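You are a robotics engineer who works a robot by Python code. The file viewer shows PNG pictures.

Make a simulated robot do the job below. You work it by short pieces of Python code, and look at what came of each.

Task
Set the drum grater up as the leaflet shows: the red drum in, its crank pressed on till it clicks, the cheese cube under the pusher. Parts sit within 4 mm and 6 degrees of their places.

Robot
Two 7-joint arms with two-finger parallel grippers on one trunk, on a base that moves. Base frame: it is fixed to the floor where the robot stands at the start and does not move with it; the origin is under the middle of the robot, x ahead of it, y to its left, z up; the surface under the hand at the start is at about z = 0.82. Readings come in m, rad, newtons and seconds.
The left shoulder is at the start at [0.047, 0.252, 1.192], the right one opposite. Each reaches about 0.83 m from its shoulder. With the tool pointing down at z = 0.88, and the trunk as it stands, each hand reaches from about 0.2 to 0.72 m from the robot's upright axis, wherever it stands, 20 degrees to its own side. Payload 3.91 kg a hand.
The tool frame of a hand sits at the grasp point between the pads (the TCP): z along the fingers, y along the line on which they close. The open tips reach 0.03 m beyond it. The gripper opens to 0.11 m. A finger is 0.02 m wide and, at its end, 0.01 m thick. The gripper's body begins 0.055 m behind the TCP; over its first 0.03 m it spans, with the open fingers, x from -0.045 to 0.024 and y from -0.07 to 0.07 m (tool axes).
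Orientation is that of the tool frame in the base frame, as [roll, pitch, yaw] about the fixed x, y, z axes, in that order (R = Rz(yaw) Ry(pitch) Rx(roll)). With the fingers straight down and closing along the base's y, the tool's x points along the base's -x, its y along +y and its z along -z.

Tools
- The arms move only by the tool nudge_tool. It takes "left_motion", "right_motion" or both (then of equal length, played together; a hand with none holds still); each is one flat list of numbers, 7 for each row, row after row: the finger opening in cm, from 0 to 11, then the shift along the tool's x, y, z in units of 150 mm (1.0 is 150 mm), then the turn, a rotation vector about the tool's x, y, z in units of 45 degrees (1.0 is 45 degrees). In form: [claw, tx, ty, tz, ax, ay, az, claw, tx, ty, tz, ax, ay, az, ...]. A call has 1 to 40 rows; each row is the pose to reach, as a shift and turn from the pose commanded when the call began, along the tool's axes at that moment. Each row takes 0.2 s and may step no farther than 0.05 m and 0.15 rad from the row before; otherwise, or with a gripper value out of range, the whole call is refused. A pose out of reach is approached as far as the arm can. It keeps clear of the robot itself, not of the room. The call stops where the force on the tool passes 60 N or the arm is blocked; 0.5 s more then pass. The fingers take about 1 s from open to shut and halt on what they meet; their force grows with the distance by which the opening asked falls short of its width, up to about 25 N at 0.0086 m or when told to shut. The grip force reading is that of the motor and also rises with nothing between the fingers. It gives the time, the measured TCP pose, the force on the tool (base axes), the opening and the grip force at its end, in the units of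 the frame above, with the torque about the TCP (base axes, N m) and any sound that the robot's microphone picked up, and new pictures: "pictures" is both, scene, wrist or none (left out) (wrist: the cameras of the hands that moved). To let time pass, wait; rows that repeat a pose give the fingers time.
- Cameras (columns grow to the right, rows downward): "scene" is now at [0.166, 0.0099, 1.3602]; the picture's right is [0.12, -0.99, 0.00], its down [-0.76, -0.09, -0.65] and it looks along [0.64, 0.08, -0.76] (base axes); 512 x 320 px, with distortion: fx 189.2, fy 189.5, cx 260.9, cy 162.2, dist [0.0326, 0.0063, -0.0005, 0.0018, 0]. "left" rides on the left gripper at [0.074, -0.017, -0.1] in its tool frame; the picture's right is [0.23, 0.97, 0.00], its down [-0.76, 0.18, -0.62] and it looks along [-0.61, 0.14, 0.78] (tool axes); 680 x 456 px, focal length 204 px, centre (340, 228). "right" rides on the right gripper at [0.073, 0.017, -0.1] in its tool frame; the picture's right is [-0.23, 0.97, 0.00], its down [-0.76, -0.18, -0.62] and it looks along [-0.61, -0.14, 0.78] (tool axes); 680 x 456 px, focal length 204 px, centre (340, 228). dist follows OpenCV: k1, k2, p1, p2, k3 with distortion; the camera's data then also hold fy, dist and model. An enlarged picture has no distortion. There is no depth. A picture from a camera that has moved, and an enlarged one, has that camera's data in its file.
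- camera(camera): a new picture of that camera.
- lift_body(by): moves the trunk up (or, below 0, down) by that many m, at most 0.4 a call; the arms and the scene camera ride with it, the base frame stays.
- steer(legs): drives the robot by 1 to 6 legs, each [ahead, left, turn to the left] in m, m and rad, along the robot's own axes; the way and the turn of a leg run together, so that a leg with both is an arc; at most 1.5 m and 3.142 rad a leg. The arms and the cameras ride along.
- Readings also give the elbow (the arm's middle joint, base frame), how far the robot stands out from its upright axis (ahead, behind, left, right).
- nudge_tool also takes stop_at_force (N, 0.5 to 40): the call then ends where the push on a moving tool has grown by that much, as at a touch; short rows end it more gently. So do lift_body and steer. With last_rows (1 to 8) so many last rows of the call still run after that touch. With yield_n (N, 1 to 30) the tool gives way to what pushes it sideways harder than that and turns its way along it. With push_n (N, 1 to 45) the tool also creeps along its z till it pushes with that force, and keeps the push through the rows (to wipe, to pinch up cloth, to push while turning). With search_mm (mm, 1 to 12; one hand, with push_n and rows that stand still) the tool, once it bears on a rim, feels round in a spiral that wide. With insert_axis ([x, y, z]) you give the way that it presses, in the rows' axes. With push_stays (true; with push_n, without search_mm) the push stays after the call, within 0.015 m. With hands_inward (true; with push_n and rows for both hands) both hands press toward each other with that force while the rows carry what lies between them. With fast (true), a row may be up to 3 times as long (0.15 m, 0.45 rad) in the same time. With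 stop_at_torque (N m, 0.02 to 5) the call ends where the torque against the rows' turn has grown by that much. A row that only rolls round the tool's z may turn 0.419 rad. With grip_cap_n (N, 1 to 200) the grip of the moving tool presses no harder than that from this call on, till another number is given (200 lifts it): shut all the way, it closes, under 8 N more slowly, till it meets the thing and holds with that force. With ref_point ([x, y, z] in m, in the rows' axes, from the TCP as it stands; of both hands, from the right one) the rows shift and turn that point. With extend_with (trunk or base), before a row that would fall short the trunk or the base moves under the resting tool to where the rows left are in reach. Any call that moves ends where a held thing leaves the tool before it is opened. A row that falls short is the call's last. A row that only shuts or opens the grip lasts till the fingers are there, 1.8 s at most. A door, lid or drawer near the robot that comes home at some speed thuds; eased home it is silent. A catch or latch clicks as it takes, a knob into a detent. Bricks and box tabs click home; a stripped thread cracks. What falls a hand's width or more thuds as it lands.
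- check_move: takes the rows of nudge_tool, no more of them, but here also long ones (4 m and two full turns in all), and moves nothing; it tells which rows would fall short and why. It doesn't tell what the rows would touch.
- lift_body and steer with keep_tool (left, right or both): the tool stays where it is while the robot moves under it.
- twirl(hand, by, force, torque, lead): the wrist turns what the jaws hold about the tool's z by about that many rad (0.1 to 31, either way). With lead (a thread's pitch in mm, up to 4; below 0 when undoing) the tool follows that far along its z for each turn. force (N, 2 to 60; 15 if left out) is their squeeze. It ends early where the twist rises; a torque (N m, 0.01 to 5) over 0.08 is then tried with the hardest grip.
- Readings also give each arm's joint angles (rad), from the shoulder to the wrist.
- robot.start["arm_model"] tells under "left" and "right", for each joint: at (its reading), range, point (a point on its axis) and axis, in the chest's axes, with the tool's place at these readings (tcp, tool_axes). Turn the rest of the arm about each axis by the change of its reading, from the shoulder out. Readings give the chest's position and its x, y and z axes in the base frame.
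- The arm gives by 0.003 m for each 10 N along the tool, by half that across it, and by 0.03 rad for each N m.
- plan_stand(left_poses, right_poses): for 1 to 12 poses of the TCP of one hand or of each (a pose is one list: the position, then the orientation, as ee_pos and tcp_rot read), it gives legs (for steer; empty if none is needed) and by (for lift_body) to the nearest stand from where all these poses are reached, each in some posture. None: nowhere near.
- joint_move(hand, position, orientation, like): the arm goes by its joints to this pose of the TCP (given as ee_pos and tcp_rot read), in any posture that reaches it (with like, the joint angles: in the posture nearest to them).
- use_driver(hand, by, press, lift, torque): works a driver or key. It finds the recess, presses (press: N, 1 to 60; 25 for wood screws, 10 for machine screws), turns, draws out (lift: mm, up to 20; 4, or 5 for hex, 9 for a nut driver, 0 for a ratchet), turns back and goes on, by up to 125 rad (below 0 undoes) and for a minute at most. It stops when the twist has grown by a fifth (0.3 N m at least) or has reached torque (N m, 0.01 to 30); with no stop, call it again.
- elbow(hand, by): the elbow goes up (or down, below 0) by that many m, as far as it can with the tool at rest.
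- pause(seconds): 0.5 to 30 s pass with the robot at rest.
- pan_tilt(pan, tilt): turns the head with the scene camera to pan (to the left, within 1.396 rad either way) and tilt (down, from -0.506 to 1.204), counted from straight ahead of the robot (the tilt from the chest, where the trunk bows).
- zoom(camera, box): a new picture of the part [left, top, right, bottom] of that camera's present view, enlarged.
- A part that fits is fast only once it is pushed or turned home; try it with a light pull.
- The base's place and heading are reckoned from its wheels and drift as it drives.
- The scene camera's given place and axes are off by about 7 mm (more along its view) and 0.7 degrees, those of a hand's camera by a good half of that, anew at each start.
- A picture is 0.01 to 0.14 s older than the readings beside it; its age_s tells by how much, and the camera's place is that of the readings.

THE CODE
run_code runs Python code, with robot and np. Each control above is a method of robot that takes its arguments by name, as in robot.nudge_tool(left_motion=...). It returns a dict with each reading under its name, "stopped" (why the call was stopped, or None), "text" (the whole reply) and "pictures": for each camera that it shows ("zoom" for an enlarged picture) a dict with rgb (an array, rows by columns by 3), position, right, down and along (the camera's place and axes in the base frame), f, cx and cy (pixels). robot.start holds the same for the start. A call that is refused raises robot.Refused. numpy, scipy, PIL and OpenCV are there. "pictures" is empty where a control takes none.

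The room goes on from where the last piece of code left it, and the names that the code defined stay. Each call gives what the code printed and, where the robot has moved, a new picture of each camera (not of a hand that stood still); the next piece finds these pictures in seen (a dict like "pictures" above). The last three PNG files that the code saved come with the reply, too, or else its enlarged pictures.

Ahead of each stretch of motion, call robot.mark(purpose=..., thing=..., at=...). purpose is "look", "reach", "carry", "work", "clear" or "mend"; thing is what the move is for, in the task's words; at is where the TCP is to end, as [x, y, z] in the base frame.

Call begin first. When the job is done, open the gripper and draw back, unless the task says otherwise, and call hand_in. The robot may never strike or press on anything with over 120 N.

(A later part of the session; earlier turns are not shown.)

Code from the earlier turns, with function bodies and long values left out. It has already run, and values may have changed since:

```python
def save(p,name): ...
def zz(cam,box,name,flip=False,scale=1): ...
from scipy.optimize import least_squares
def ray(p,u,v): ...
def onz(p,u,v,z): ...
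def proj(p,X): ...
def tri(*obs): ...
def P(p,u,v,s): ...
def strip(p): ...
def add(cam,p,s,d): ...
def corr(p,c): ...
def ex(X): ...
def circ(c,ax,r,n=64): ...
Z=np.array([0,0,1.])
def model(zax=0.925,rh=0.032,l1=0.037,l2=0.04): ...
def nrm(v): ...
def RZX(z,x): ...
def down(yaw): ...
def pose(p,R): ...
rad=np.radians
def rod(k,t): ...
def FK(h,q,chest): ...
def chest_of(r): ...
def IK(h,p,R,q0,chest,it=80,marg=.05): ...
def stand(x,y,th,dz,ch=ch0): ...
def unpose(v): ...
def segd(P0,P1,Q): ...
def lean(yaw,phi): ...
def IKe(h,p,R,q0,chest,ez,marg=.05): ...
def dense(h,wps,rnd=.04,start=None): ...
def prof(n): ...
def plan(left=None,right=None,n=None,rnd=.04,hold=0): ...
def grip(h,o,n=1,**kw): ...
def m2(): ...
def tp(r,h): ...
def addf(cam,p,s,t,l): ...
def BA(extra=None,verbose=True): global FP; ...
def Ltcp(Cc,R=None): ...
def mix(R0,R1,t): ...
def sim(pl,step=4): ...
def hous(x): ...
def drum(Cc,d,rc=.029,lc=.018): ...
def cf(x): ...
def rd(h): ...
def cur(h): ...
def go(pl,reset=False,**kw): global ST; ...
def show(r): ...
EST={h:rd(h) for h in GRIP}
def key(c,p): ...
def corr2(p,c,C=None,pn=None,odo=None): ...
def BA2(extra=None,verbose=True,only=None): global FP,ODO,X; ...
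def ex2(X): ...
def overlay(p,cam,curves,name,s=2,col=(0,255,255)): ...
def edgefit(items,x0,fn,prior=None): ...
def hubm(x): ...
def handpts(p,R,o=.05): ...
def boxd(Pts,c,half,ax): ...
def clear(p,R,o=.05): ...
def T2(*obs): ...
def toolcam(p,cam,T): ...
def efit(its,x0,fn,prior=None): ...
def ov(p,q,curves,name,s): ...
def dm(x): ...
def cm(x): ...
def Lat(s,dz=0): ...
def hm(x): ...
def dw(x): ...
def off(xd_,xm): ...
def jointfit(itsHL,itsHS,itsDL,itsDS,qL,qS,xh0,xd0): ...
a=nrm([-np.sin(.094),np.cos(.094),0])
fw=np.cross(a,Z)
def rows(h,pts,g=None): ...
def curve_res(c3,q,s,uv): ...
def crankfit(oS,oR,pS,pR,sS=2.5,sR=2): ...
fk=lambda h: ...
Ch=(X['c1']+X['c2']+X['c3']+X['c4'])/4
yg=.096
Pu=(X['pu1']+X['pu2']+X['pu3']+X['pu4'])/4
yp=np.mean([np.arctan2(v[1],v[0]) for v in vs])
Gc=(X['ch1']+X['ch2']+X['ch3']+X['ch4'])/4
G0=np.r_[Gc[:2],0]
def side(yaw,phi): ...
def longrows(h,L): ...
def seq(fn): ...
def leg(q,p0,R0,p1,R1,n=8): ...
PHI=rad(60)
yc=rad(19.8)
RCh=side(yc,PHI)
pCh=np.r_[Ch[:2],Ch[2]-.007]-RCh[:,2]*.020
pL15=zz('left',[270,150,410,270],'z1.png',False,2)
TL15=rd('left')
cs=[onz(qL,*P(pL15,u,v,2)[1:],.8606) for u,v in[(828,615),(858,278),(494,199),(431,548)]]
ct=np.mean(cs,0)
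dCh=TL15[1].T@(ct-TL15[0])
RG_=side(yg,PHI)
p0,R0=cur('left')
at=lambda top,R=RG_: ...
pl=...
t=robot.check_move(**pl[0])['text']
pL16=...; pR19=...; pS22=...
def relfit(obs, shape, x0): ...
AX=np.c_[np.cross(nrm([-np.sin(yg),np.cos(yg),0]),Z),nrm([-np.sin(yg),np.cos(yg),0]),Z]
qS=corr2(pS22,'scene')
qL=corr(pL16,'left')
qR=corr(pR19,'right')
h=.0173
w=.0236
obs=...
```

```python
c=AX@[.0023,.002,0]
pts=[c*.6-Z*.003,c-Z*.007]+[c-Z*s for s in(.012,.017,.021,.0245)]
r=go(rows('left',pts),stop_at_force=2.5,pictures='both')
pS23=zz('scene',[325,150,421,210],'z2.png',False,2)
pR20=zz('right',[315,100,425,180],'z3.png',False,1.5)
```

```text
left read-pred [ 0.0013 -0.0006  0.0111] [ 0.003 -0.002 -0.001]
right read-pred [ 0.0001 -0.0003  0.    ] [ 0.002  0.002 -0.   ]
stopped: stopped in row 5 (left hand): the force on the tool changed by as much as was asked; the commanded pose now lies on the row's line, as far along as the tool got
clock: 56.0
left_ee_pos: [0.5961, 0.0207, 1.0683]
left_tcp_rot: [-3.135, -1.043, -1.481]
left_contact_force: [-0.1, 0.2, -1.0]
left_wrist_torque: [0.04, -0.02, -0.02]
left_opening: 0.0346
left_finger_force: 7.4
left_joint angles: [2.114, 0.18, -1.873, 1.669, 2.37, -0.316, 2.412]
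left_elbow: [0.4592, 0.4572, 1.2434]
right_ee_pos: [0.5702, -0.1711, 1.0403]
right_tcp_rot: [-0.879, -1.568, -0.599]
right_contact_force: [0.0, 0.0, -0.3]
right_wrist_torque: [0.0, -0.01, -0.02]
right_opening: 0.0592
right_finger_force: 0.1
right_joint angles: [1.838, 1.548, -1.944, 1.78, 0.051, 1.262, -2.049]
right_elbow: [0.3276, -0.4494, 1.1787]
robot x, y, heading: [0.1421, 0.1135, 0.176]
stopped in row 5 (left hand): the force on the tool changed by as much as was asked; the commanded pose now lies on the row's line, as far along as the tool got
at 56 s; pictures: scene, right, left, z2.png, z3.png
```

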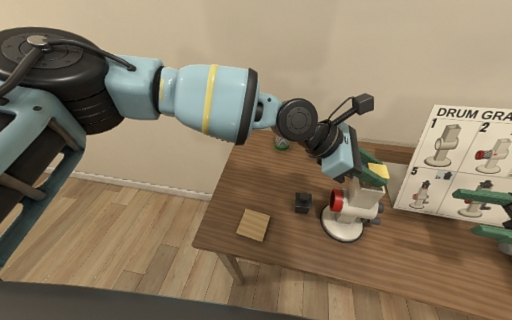

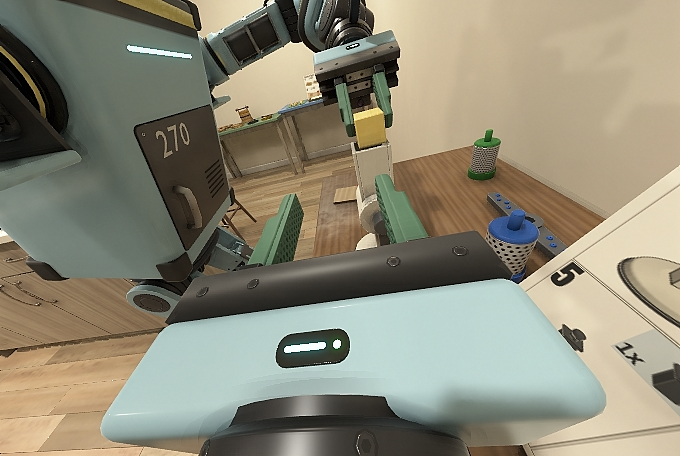

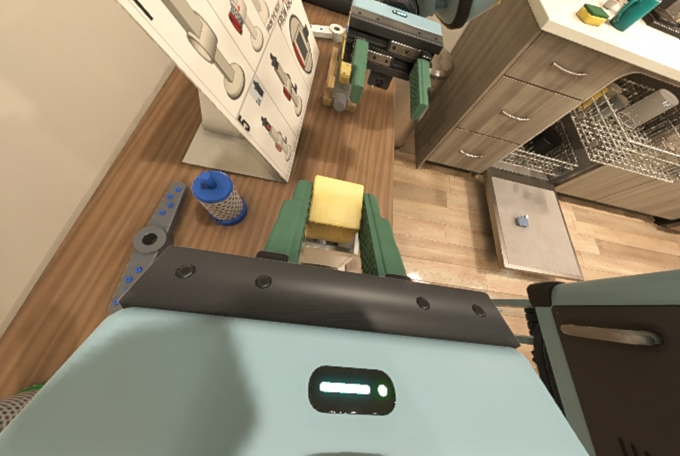

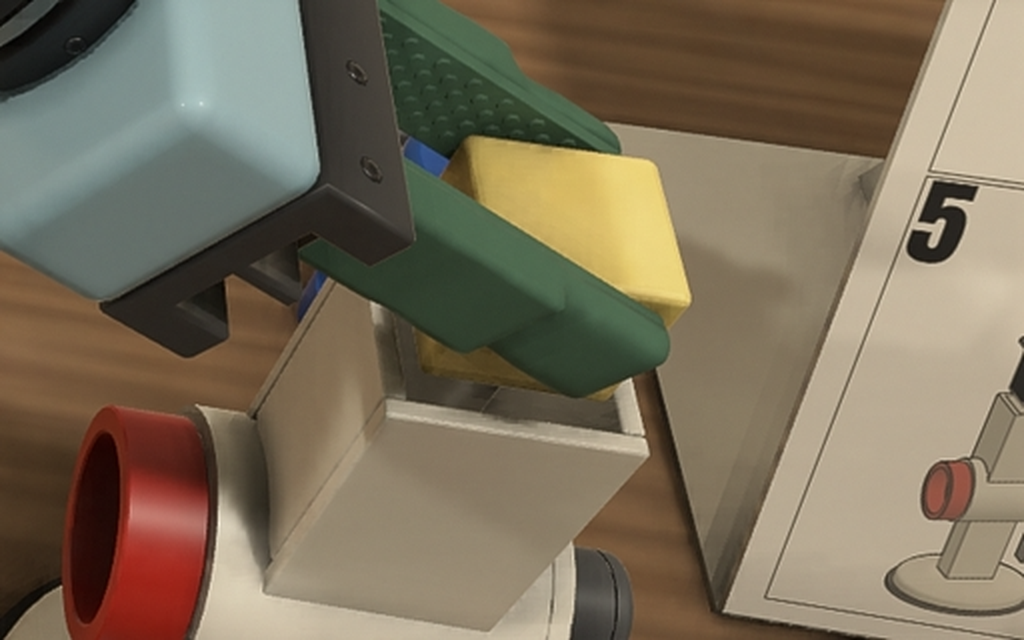

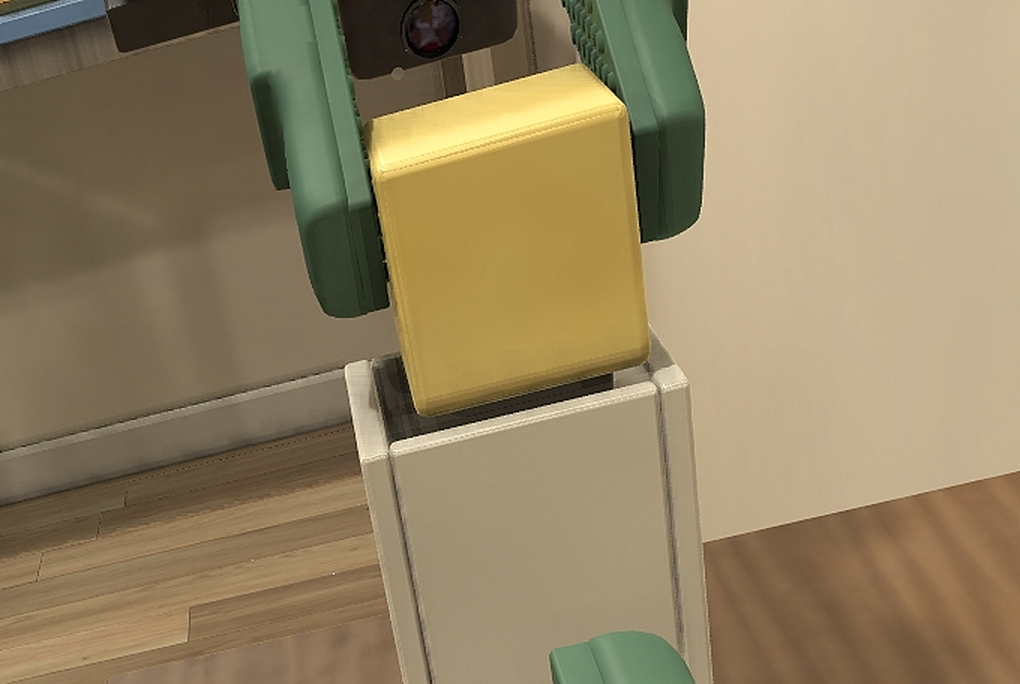

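```python
pL17=zz('left',[270,150,410,270],'z1.png',False,2)
qS=corr2(pS23,'scene');qR=corr(pR20,'right')
obs=[(qS,2,'chute',[-w,w,0],(387,415)),(qS,2,'chute',[-w,-w,0],(649,454)),(qR,1.5,'chute',[-w,-w,0],(362,462)),(qR,1.5,'chute',[w,-w,0],(690,381)),(qR,1.5,'chute',[-w,w,0],(345,366)),
(qS,2,'obj',[-h,h,0],(421,374)),(qS,2,'obj',[-h,-h,0],(610,402)),(qS,2,'obj',[-h,-h,2*h],(692,303)),(qS,2,'obj',[h,-h,2*h],(655,159)),(qS,2,'obj',[h,h,2*h],(467,135)),
(qR,1.5,'obj',[-h,-h,0],(416,419)),(qR,1.5,'obj',[h,-h,0],(651,361)),(qR,1.5,'obj',[-h,-h,2*h],(371,174)),(qR,1.5,'obj',[h,-h,2*h],(628,103)),(qR,1.5,'obj',[h,h,2*h],(580,63))]
xo=relfit(obs,None,[0,0,2,0])
```

```text
offset mm (fw,a,z) [2.1 0.4 1.5] yaw deg 1.0 [ 0.8 -1.  -1.  -1.5  2.1 -0.9]
[ 1.2 -1.4 -0.3 -0.4  0.2 -1.1 -1.8  1.9  1.2 -0.4 -0.2  2.4 -1.1  1.8  2.2 -0.5 -0.6 -0.9 -1.6 -1.  -0.2  2.1 -0.7  2.7  0.9 -3.5 -0.9 -0.7  1.6
 -0.6  0.6 -0.6 -0.7 -1.   1.4 -0.6  0.9]
at 56 s; pictures: z1.png
```

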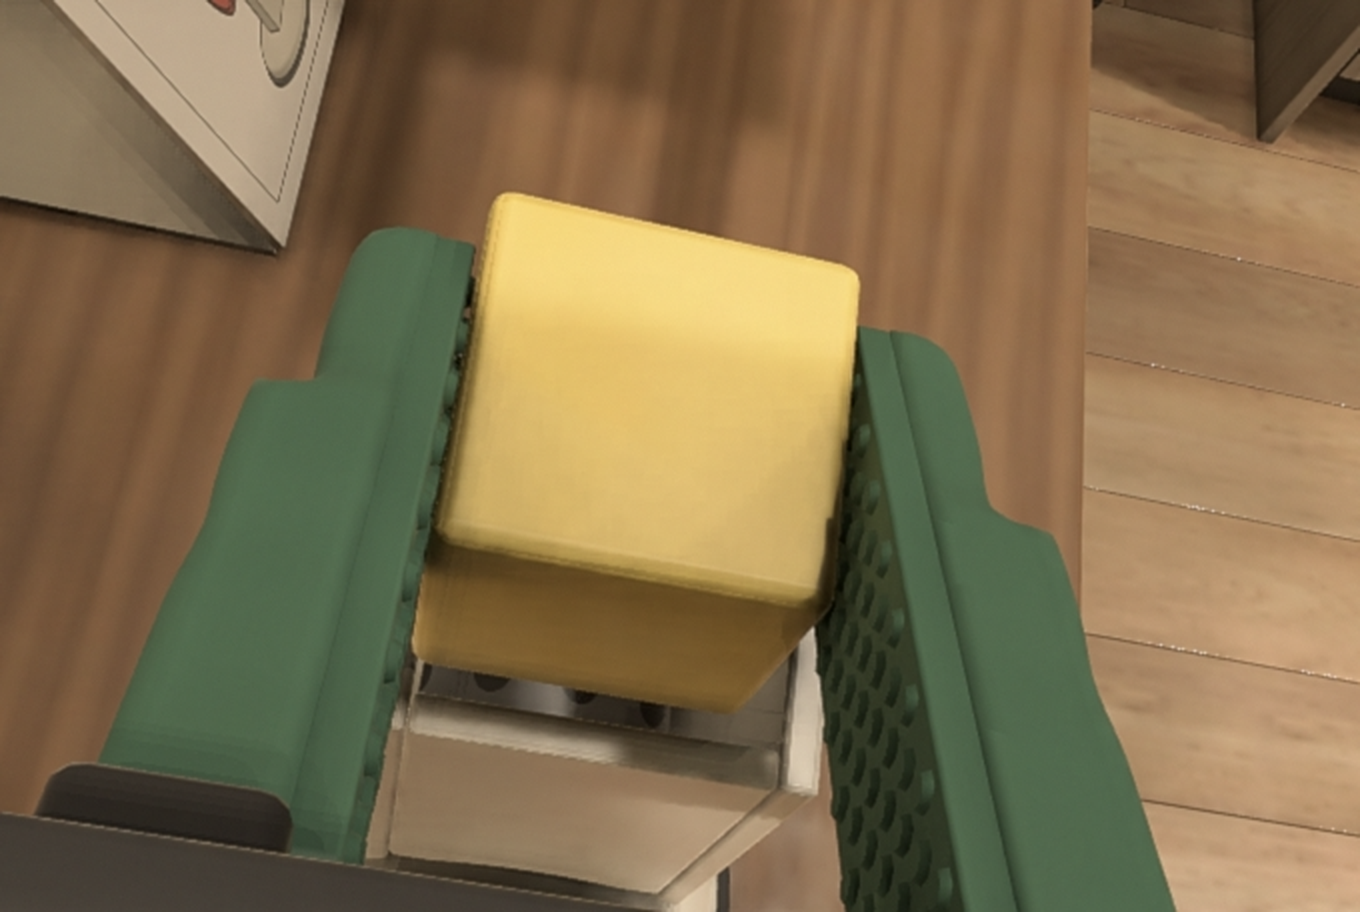

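```python
c=AX@[-.0024,0,0]
pts=[c+Z*.0003,c-Z*.002]+[c-Z*s for s in(.005,.008,.011)]
r=go(rows('left',pts),stop_at_force=2.5,pictures='both')
pL18=zz('left',[270,150,410,270],'z1.png',False,1.5)
pR21=zz('right',[315,100,425,180],'z3.png',False,1.5)
```

```text
left read-pred [-0.0004  0.0001 -0.0006] [0.002 0.001 0.   ]
right read-pred [ 0.     -0.0002  0.    ] [ 0. -0. -0.]
stopped: None
clock: 57.4
left_ee_pos: [0.5933, 0.0206, 1.0567]
left_tcp_rot: [-3.137, -1.041, -1.479]
left_contact_force: [-0.3, -0.1, -0.6]
left_wrist_torque: [-0.02, 0.02, 0.0]
left_opening: 0.0346
left_finger_force: 6.9
left_joint angles: [2.1, 0.182, -1.887, 1.681, 2.358, -0.297, 2.41]
left_elbow: [0.4592, 0.4547, 1.2364]
right_ee_pos: [0.5702, -0.1711, 1.0403]
right_tcp_rot: [-0.862, -1.57, -0.616]
right_contact_force: [0.3, -0.5, 0.9]
right_wrist_torque: [-0.04, -0.04, -0.01]
right_opening: 0.0592
right_finger_force: 0.2
right_joint angles: [1.838, 1.548, -1.944, 1.78, 0.051, 1.262, -2.049]
right_elbow: [0.3276, -0.4494, 1.1787]
robot x, y, heading: [0.1421, 0.1134, 0.176]
at 57 s; pictures: scene, left, z1.png, z3.png
```

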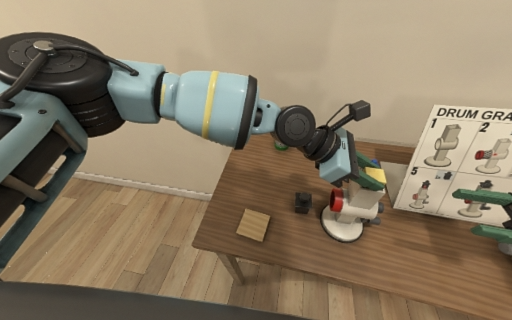

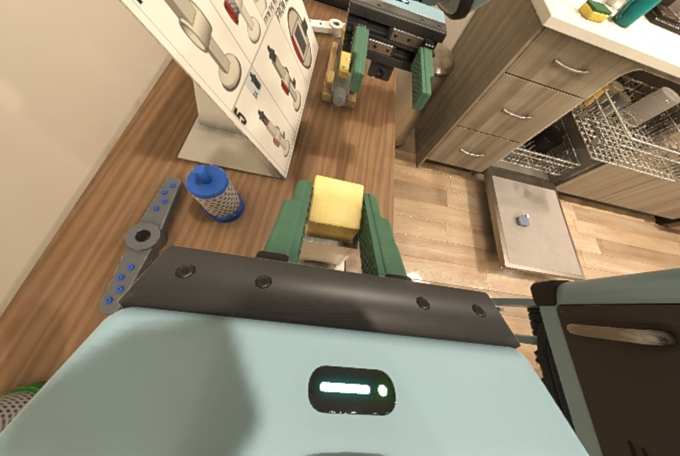

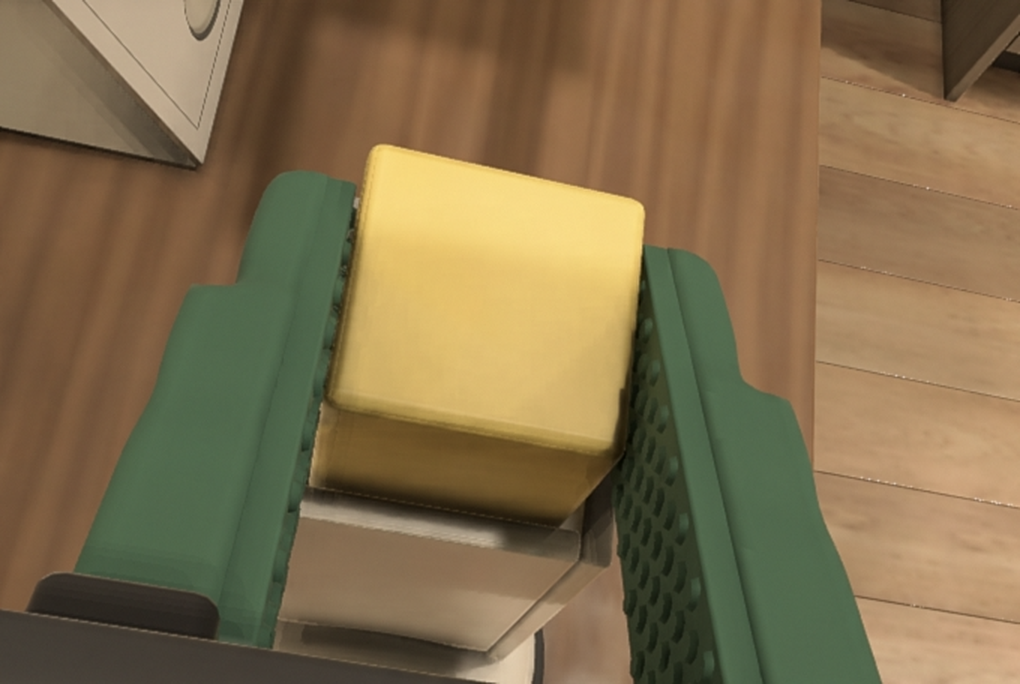

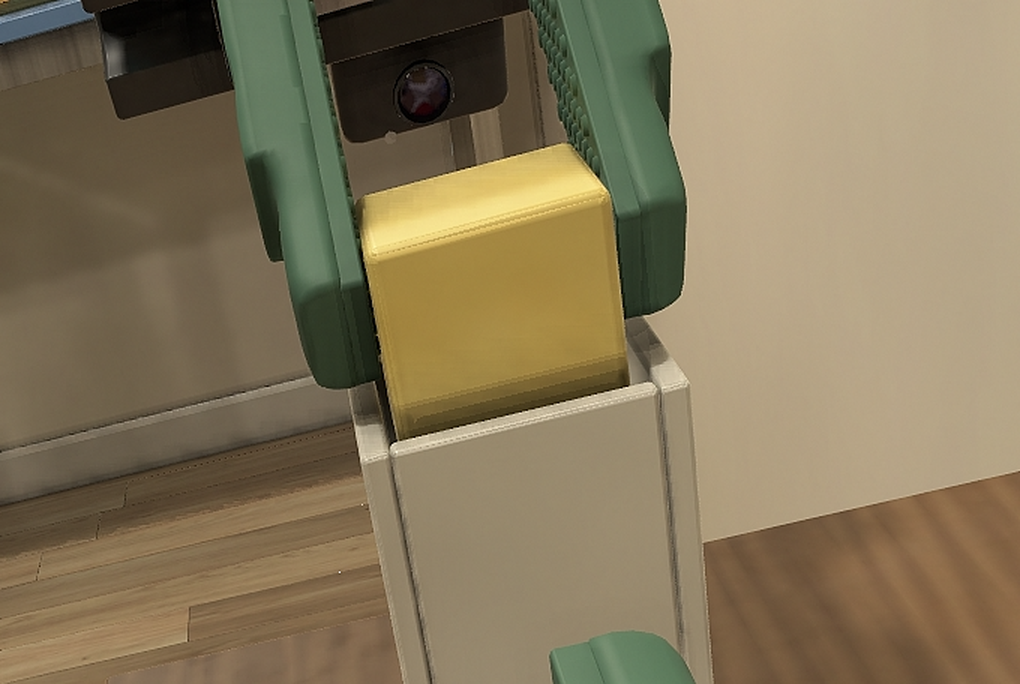

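```python
robot.mark(purpose='clear',thing='cheese cube',at=list(map(float,cur('left')[0])))
r=grip('left',4.8,pictures='both')
pL19=zz('left',[270,150,410,280],'z1.png',False,2)
pS24=zz('scene',[315,160,411,240],'z2.png',False,2)
```

```text
left read-pred [-0.0003  0.0001 -0.0003] [ 0.     0.001 -0.004]
right read-pred [ 0.     -0.0001  0.0001] [0.001 0.001 0.002]
stopped: None
clock: 58.0
left_ee_pos: [0.5933, 0.0206, 1.0568]
left_tcp_rot: [-3.137, -1.042, -1.483]
left_contact_force: [-0.1, 0.3, 0.4]
left_mean force: [0.24, 0.05, -0.24]
left_wrist_torque: [0.02, 0.01, -0.01]
left_opening: 0.0478
left_finger_force: 0.1
left_joint angles: [2.1, 0.182, -1.887, 1.679, 2.358, -0.297, 2.41]
left_elbow: [0.4592, 0.4547, 1.2364]
right_ee_pos: [0.5702, -0.1711, 1.0404]
right_tcp_rot: [-0.732, -1.569, -0.744]
right_contact_force: [0.3, 1.2, 0.5]
right_mean force: [0.11, 0.31, -0.07]
right_wrist_torque: [-0.02, -0.01, 0.0]
right_opening: 0.0592
right_finger_force: 0.1
right_joint angles: [1.838, 1.548, -1.944, 1.78, 0.051, 1.262, -2.051]
right_elbow: [0.3276, -0.4494, 1.1787]
robot x, y, heading: [0.1421, 0.1135, 0.176]
at 58 s; pictures: scene, right, left, z1.png, z2.png
```

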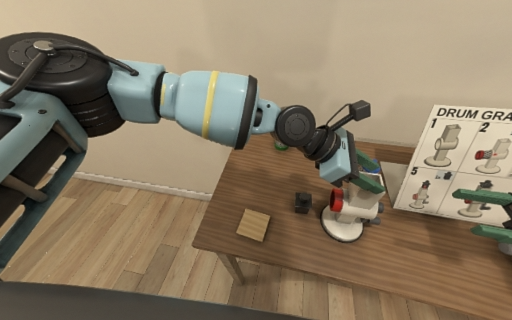

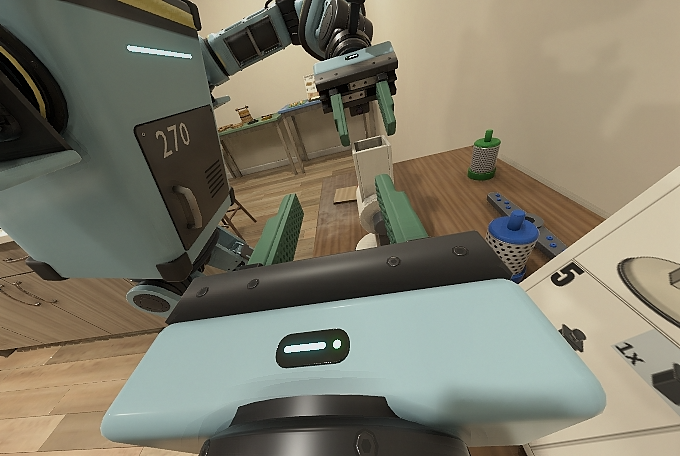

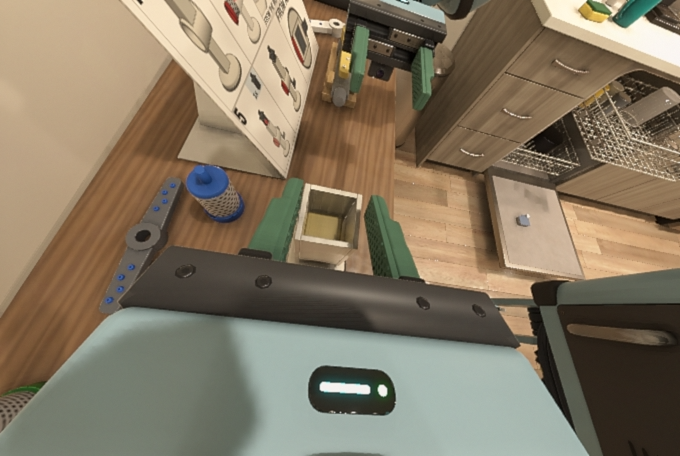

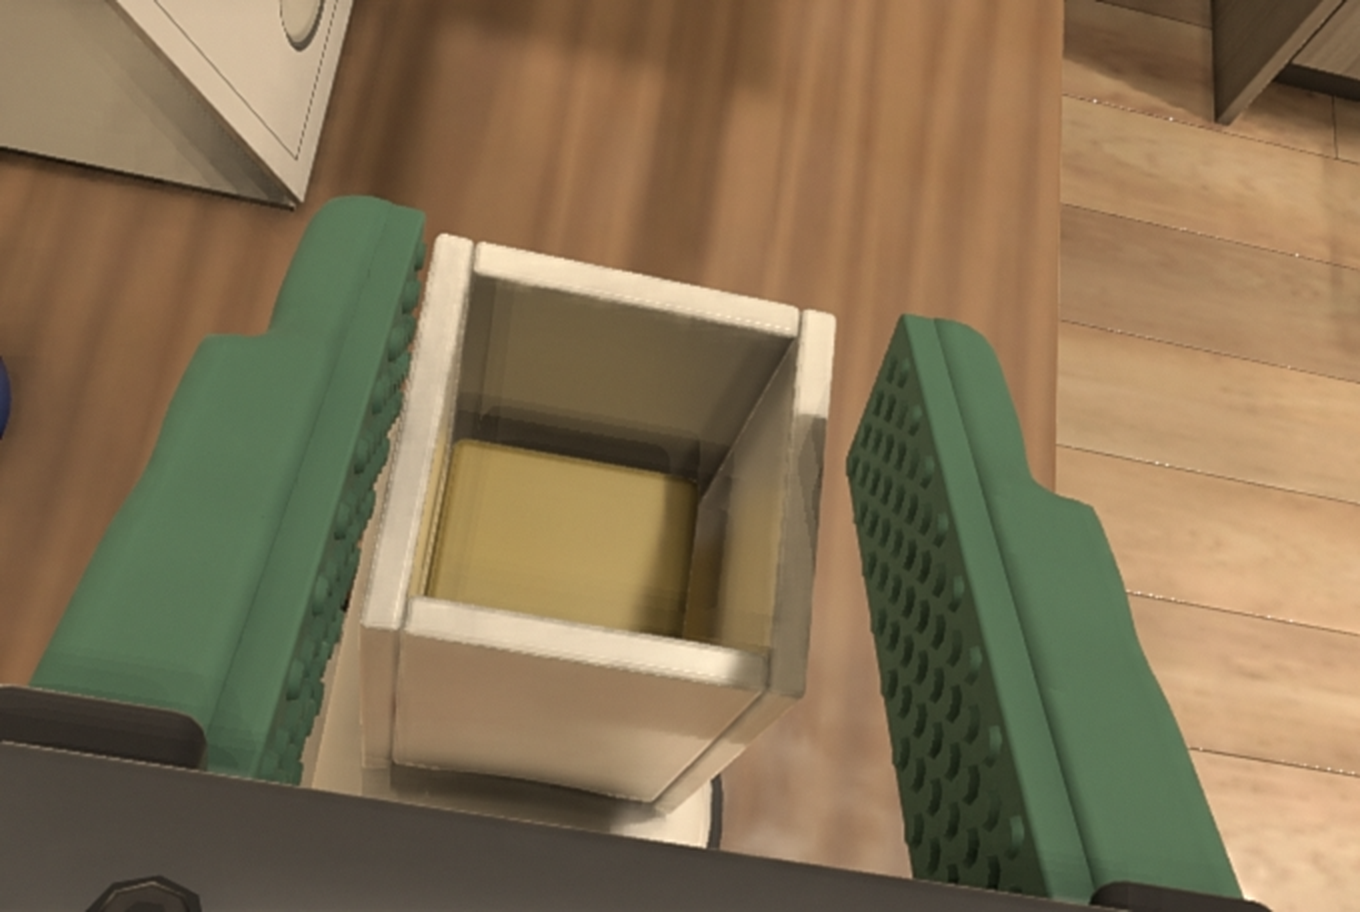

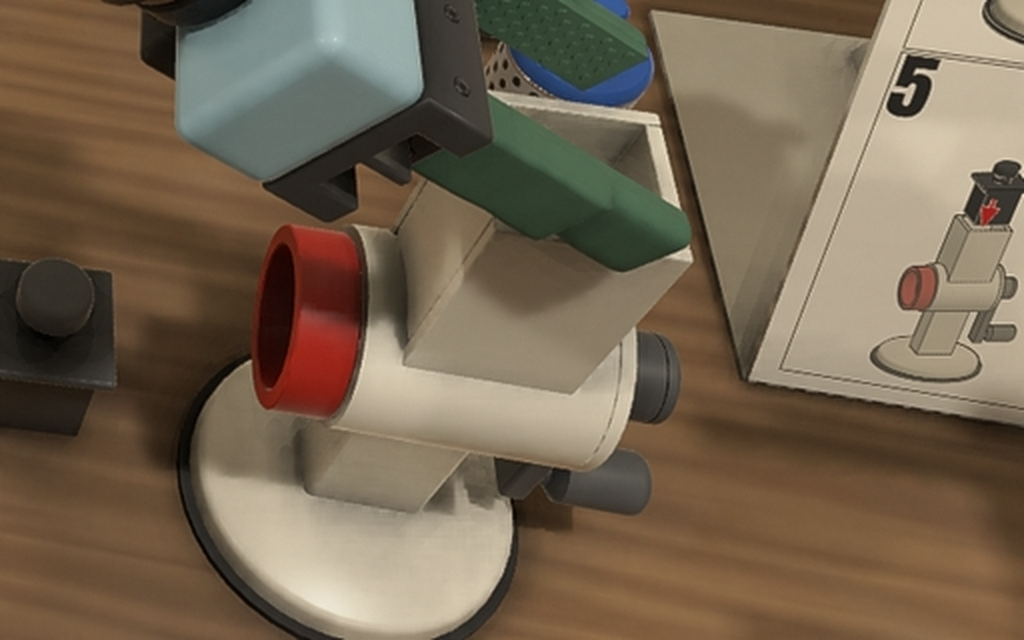

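```python
RPu=side(yp,PHI);ap=np.array([-np.sin(yp),np.cos(yp),0]);pPu=np.r_[Pu[:2],.890]-RPu[:,2]*.022
p0,R0=cur('left')
pl=plan(left=[(p0+Z*.014+a*.02,R0,4.8),(p0+a*.10+Z*.0,mix(R0,RPu,.5)),(pPu+Z*.075+ap*.012,RPu),(pPu+Z*.035+ap*.008,RPu,4.6)],rnd=.03)
t=robot.check_move(**pl[0])['text'];print(t,[(float(clear(p,R,.048)['chute']),float(clear(p,R,.048)['push'])) for p,R in pl[1]['left']])
for p,R in pl[1]['left']: print(((p+R@[-.01,0,.03]-Gc)@AX).round(3),end=' ')
if t.startswith('every'):
    robot.mark(purpose='reach',thing='pusher',at=list(map(float,pPu)))
    r=go(pl)
    pL20=zz('left',[260,140,420,290],'z1.png',False,2)
    pS25=zz('scene',[270,165,390,240],'z2.png',False,2)
```

```text
every row is in reach [(0.016, 0.159), (0.023, 0.158), (0.049, 0.143), (0.068, 0.123), (0.079, 0.089), (0.089, 0.054), (0.087, 0.03), (0.086, 0.02)]
[-0.002  0.01   0.012] [-0.002  0.038  0.015] [-0.001  0.075  0.008] [ 0.003  0.102 -0.011] [ 0.011  0.115 -0.045] [ 0.019  0.125 -0.081] [ 0.02   0.124 -0.105] [ 0.02   0.123 -0.117] left read-pred [-0.002 -0.001  0.001] [-0.001  0.006 -0.003]
right read-pred [ 0.     -0.0002 -0.    ] [0.001 0.    0.001]
stopped: None
clock: 60.5
left_ee_pos: [0.5997, 0.1469, 0.937]
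left_tcp_rot: [3.13, -1.047, -1.399]
left_contact_force: [0.2, -0.4, -0.1]
left_wrist_torque: [0.04, 0.0, 0.0]
left_opening: 0.0504
left_finger_force: 0.1
left_joint angles: [1.777, 0.501, -1.855, 1.726, 2.281, -0.344, 2.107]
left_elbow: [0.4157, 0.5507, 1.1363]
right_ee_pos: [0.5702, -0.1712, 1.0403]
right_tcp_rot: [-0.777, -1.569, -0.699]
right_contact_force: [0.8, 0.4, -0.2]
right_wrist_torque: [0.02, 0.02, 0.03]
right_opening: 0.0592
right_finger_force: 0.1
right_joint angles: [1.838, 1.55, -1.943, 1.782, 0.051, 1.262, -2.047]
right_elbow: [0.3276, -0.4494, 1.1787]
robot x, y, heading: [0.1421, 0.1135, 0.176]
at 61 s; pictures: scene, left, z1.png, z2.png
```

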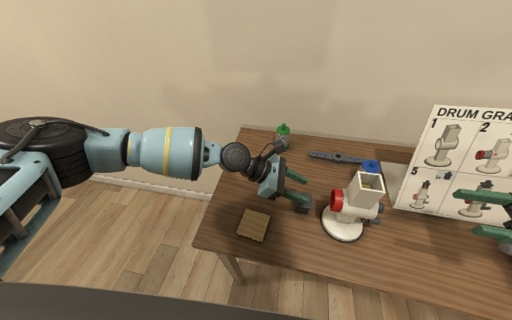

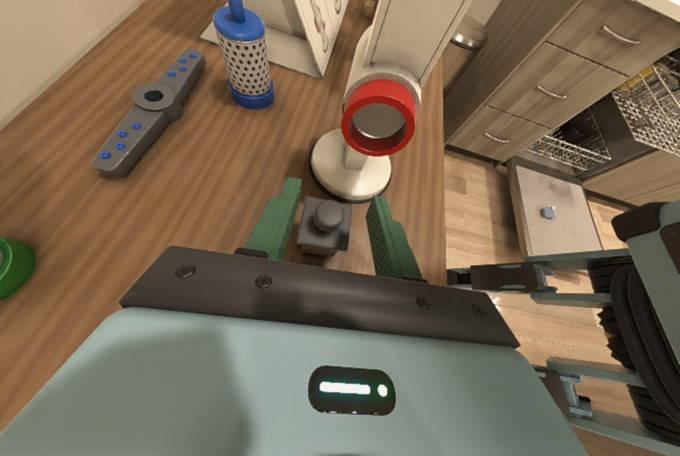

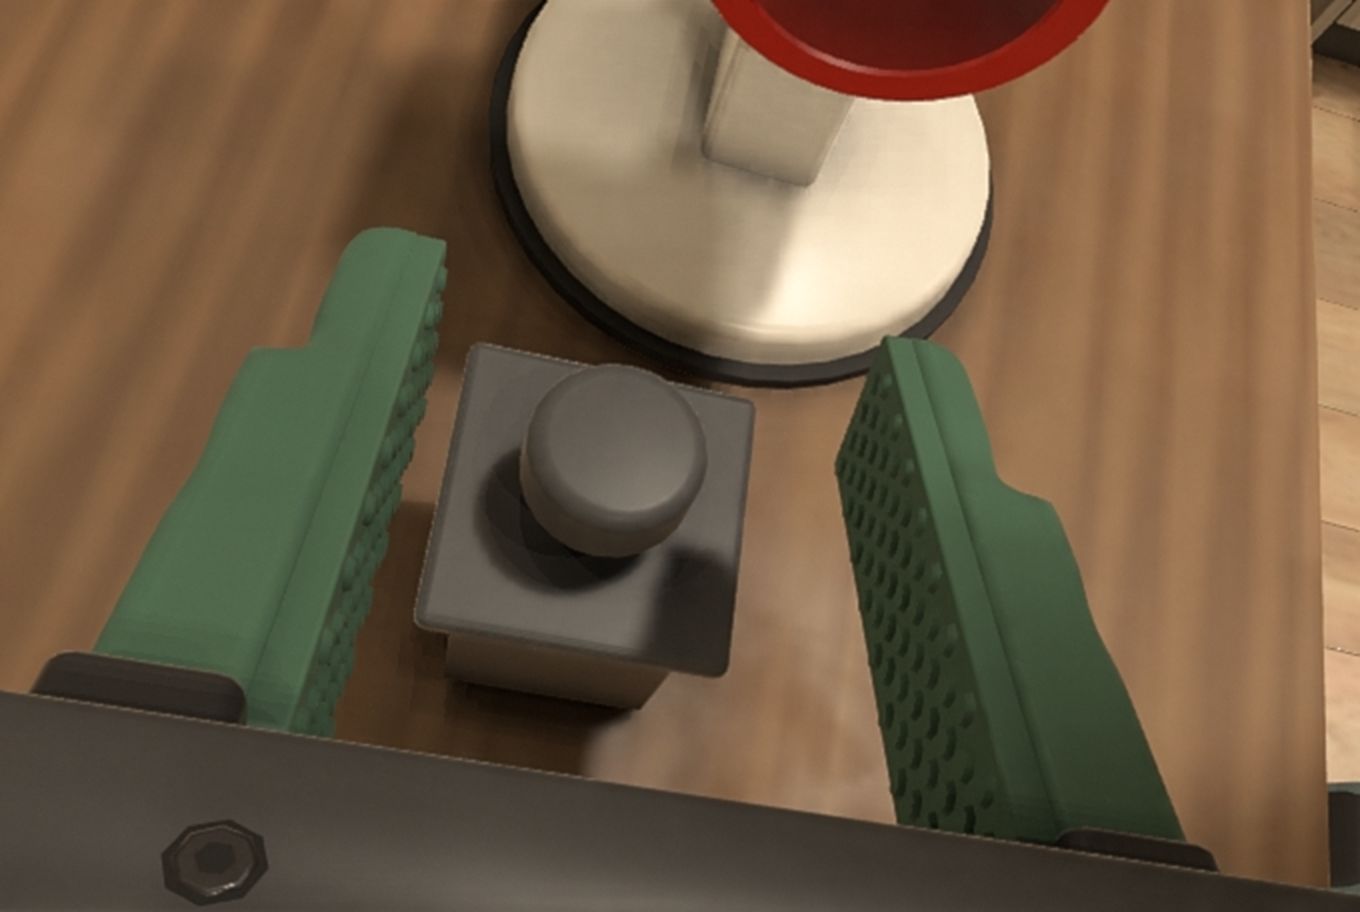

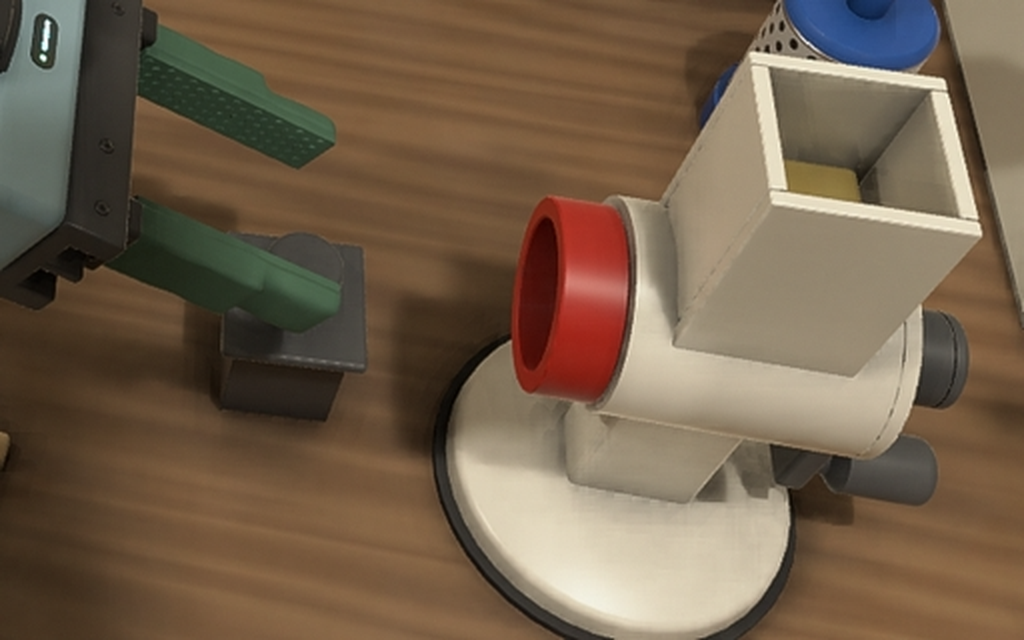

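```python
qL=corr(pL20,'left')
cs=[onz(qL,*P(pL20,u,v,2)[1:],.8726) for u,v in[(729,673),(757,399),(473,342),(413,622)]];c1,c2,c3,c4=cs
print(np.mean(cs,0),Pu,onz(qL,*P(pL20,616,443,2)[1:],.895))
print([np.degrees(np.arctan2(v[1],v[0])).round(1) for v in(c3-c2,c4-c1,np.cross(c1-c2,Z),np.cross(c4-c3,Z))],[np.linalg.norm(v).round(4) for v in(c3-c2,c4-c1,c1-c2,c4-c3)])
b=[onz(qL,*P(pL20,u,v,2)[1:],.8225) for u,v in[(641,710),(446,676)]];print(b,np.linalg.norm(b[0]-b[1]))
print(rd('left')[0],cur('left')[0],fk('left'),np.degrees(np.arctan2(-rd('left')[1][1,1],-rd('left')[1][0,1])))
```

```text
[0.605  0.1188 0.8726] [0.6061 0.1212 0.8726] [0.6055 0.1188 0.895 ]
[np.float64(9.7), np.float64(9.9), np.float64(9.5), np.float64(9.0)] [np.float64(0.0475), np.float64(0.048), np.float64(0.0475), np.float64(0.0477)]
[array([0.5834, 0.1346, 0.8225]), array([0.6202, 0.1403, 0.8225])] 0.03718684432340867
[0.5997 0.1469 0.937 ] [0.6011 0.1476 0.9363] [0.5992 0.1467 0.9356] 9.268040793665614
at 61 s; pictures: none, as the robot has not moved
```

```python
EST['left']=(rd('left')[0],EST['left'][1])
yp=rad(9.5);RPu=side(yp,PHI);Pk=np.array([.6052,.1193,.890]);pPu=Pk-RPu[:,2]*.022
r=go(plan(left=[(pPu,RPu,4.0)],n=4))
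r=grip('left',0,grip_cap_n=200,pictures='both')
pL21=zz('left',[270,150,410,280],'z1.png',False,2);TL21=rd('left')
pS26=zz('scene',[260,170,346,224],'z2.png',False,2)
```

```text
left read-pred [ 0.0012  0.0007 -0.0013] [-0.    -0.004 -0.002]
right read-pred [ 0.     -0.      0.0001] [-0.001 -0.001  0.001]
stopped: None
clock: 61.7
left_ee_pos: [0.6033, 0.1388, 0.8997]
left_tcp_rot: [-3.134, -1.048, -1.414]
left_contact_force: [-0.1, -0.4, -0.2]
left_wrist_torque: [-0.01, -0.01, 0.01]
left_opening: 0.0405
left_finger_force: 0.0
left_joint angles: [1.679, 0.463, -1.829, 1.644, 2.26, -0.347, 2.04]
left_elbow: [0.4138, 0.5431, 1.109]
right_ee_pos: [0.5702, -0.1711, 1.0404]
right_tcp_rot: [-0.71, -1.571, -0.766]
right_contact_force: [-0.3, -0.2, -0.4]
right_wrist_torque: [0.04, 0.02, 0.02]
right_opening: 0.0592
right_finger_force: 0.0
right_joint angles: [1.84, 1.55, -1.943, 1.782, 0.049, 1.262, -2.047]
right_elbow: [0.3276, -0.4494, 1.1787]
robot x, y, heading: [0.1421, 0.1135, 0.176]
left read-pred [ 0.0005  0.0001 -0.001 ] [ 0.003 -0.002  0.007]
right read-pred [-0.0001 -0.0001  0.0001] [ 0. -0. -0.]
stopped: None
clock: 62.2
left_ee_pos: [0.6029, 0.1384, 0.8996]
left_tcp_rot: [-3.134, -1.045, -1.405]
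left_contact_force: [-0.3, -0.6, 0.9]
left_mean force: [-0.09, 0.19, -0.03]
left_wrist_torque: [-0.01, -0.02, 0.03]
left_opening: 0.0244
left_finger_force: 25.3
left_joint angles: [1.684, 0.463, -1.84, 1.651, 2.257, -0.33, 2.053]
left_elbow: [0.4177, 0.5427, 1.1071]
right_ee_pos: [0.5701, -0.1712, 1.0404]
right_tcp_rot: [-0.629, -1.57, -0.848]
right_contact_force: [0.8, 0.3, -0.7]
right_mean force: [0.03, -0.05, -0.07]
right_wrist_torque: [-0.02, 0.02, 0.06]
right_opening: 0.0592
right_finger_force: 0.2
right_joint angles: [1.84, 1.55, -1.943, 1.782, 0.051, 1.262, -2.047]
right_elbow: [0.3276, -0.4494, 1.1787]
robot x, y, heading: [0.1421, 0.1134, 0.176]
at 62 s; pictures: scene, right, left, z1.png, z2.png
```

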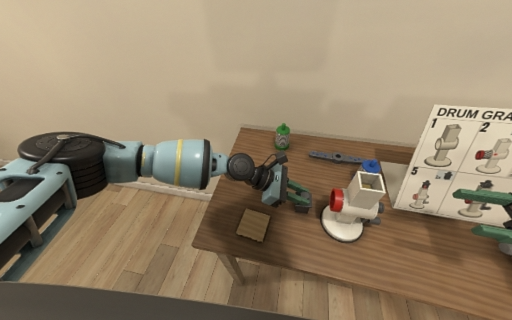

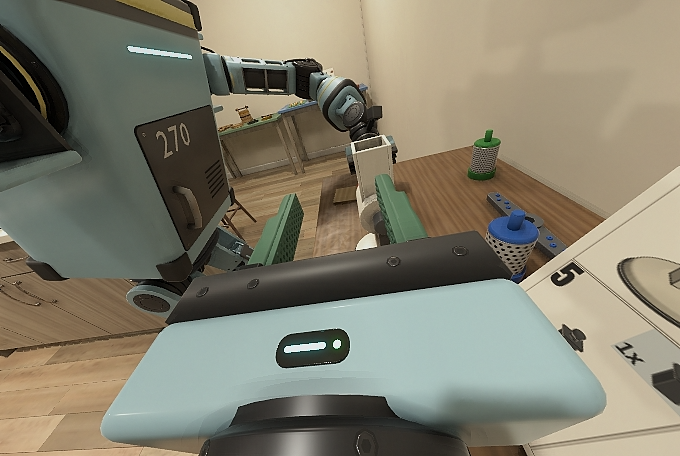

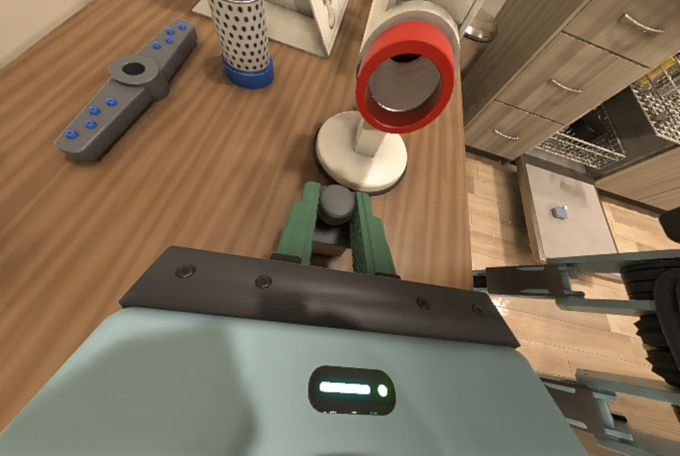

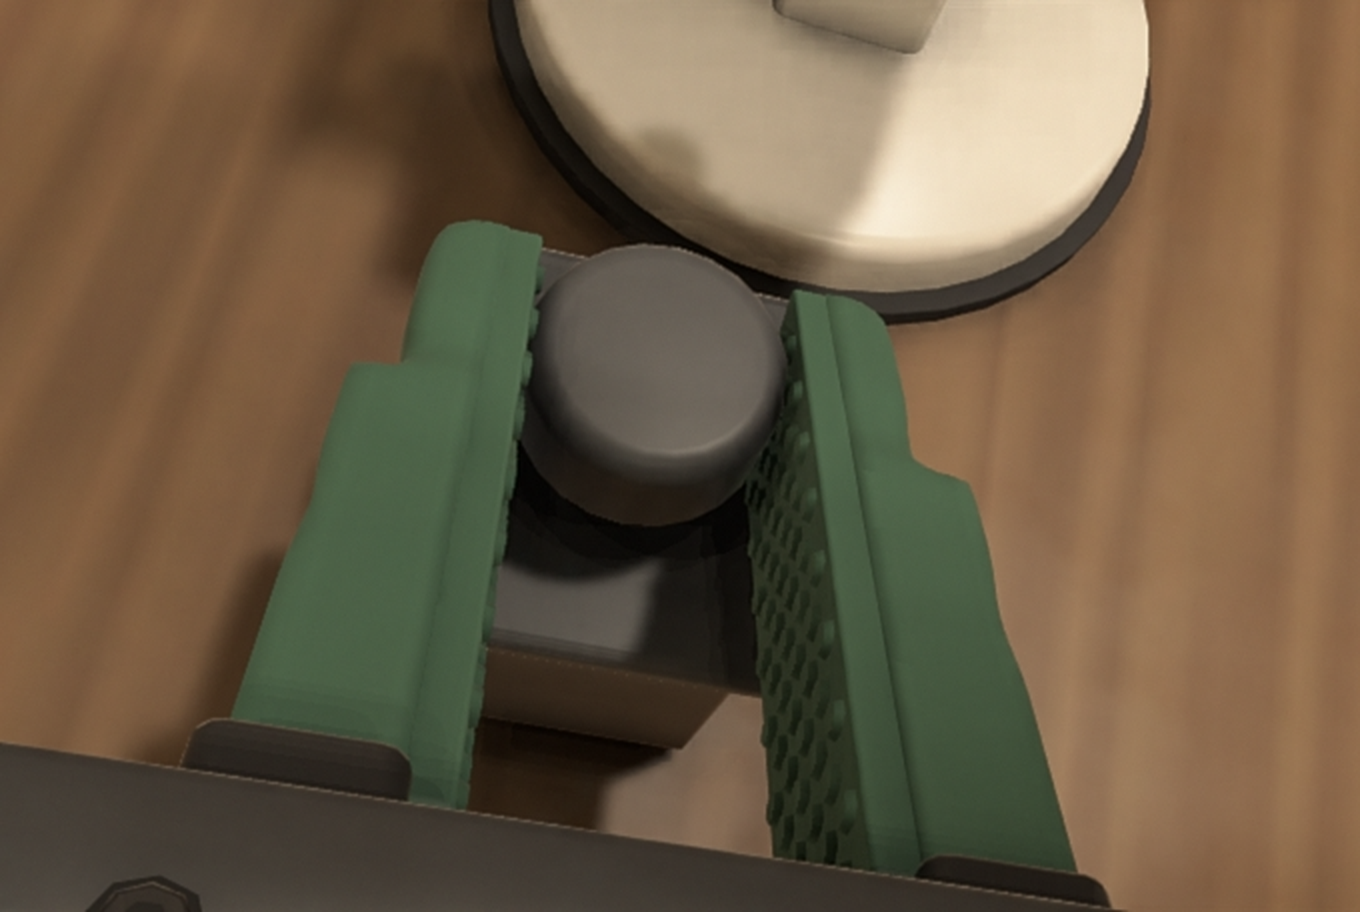

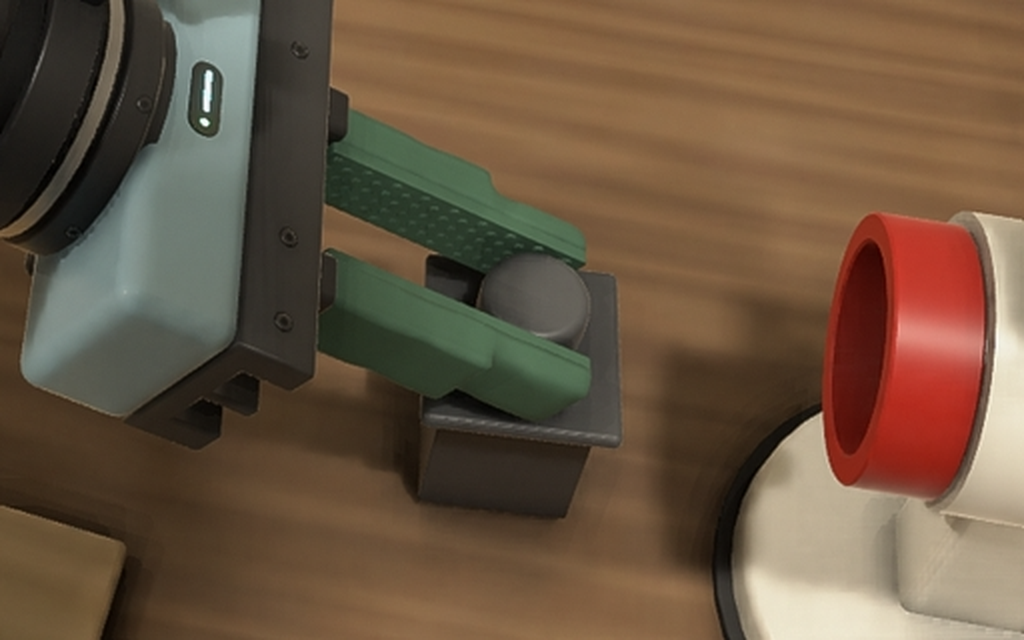

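```python
p0,R0=cur('left');dPu=R0.T@(np.array([.6056,.1193,.821])-p0);print(dPu)
RG_=rod(Z,yg-yp)@R0
at=lambda b,R=RG_: b-R@dPu
pl=plan(left=[(p0+Z*.07,R0),(at(G0+a*.095+fw*.012+Z*1.04),RG_),(at(G0+a*.02+Z*1.068),RG_),(at(G0+Z*1.058),RG_),(at(G0+Z*1.036),RG_)],rnd=.025,n=14)
t=robot.check_move(**pl[0])['text'];print(t)
for p,R in pl[1]['left']: print(((p+R@dPu-Gc)@AX).round(3),end=' ')
if t.startswith('every'):
    robot.mark(purpose='carry',thing='pusher into the chute',at=list(map(float,at(G0+Z*.994))))
    r=go(pl)
    pL22=zz('left',[270,150,410,280],'z1.png',False,2)
    pS27=zz('scene',[335,150,431,210],'z2.png',False,2.5)
    pR22=zz('right',[305,75,435,165],'z3.png',False,2)
```

```text
[-0.059   0.0003  0.0564]
every row is in reach
[ 0.019  0.115 -0.196] [ 0.019  0.115 -0.174] [ 0.019  0.115 -0.146] [ 0.018  0.112 -0.117] [ 0.017  0.108 -0.089] [ 0.016  0.105 -0.061] [ 0.014  0.101 -0.032] [ 0.013  0.097 -0.004] [0.01  0.083 0.015] [0.006 0.056 0.025] [0.002 0.03  0.035] [0.    0.006 0.03 ] [0.    0.    0.016] [0.    0.    0.007] left read-pred [ 0.0025  0.0002 -0.    ] [-0.001  0.003  0.002]
right read-pred [ 0.     -0.0001  0.    ] [-0.002 -0.002 -0.   ]
stopped: None
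clock: 65.5
left_ee_pos: [0.5981, 0.0225, 1.1153]
left_tcp_rot: [3.139, -1.047, -1.469]
left_contact_force: [-0.4, -0.6, -0.2]
left_wrist_torque: [-0.05, -0.01, 0.01]
left_opening: 0.0244
left_finger_force: 24.8
left_joint angles: [2.183, 0.199, -1.815, 1.667, 2.388, -0.384, 2.473]
left_elbow: [0.4579, 0.4585, 1.27]
right_ee_pos: [0.5702, -0.1712, 1.0404]
right_tcp_rot: [2.667, -1.569, 2.139]
right_contact_force: [-0.4, 0.2, -0.5]
right_wrist_torque: [0.0, 0.01, -0.01]
right_opening: 0.0592
right_finger_force: 0.1
right_joint angles: [1.838, 1.548, -1.944, 1.78, 0.051, 1.262, -2.051]
right_elbow: [0.3276, -0.4494, 1.1787]
robot x, y, heading: [0.1421, 0.1135, 0.176]
at 65 s; pictures: scene, right, left, z1.png, z2.png, z3.png
```

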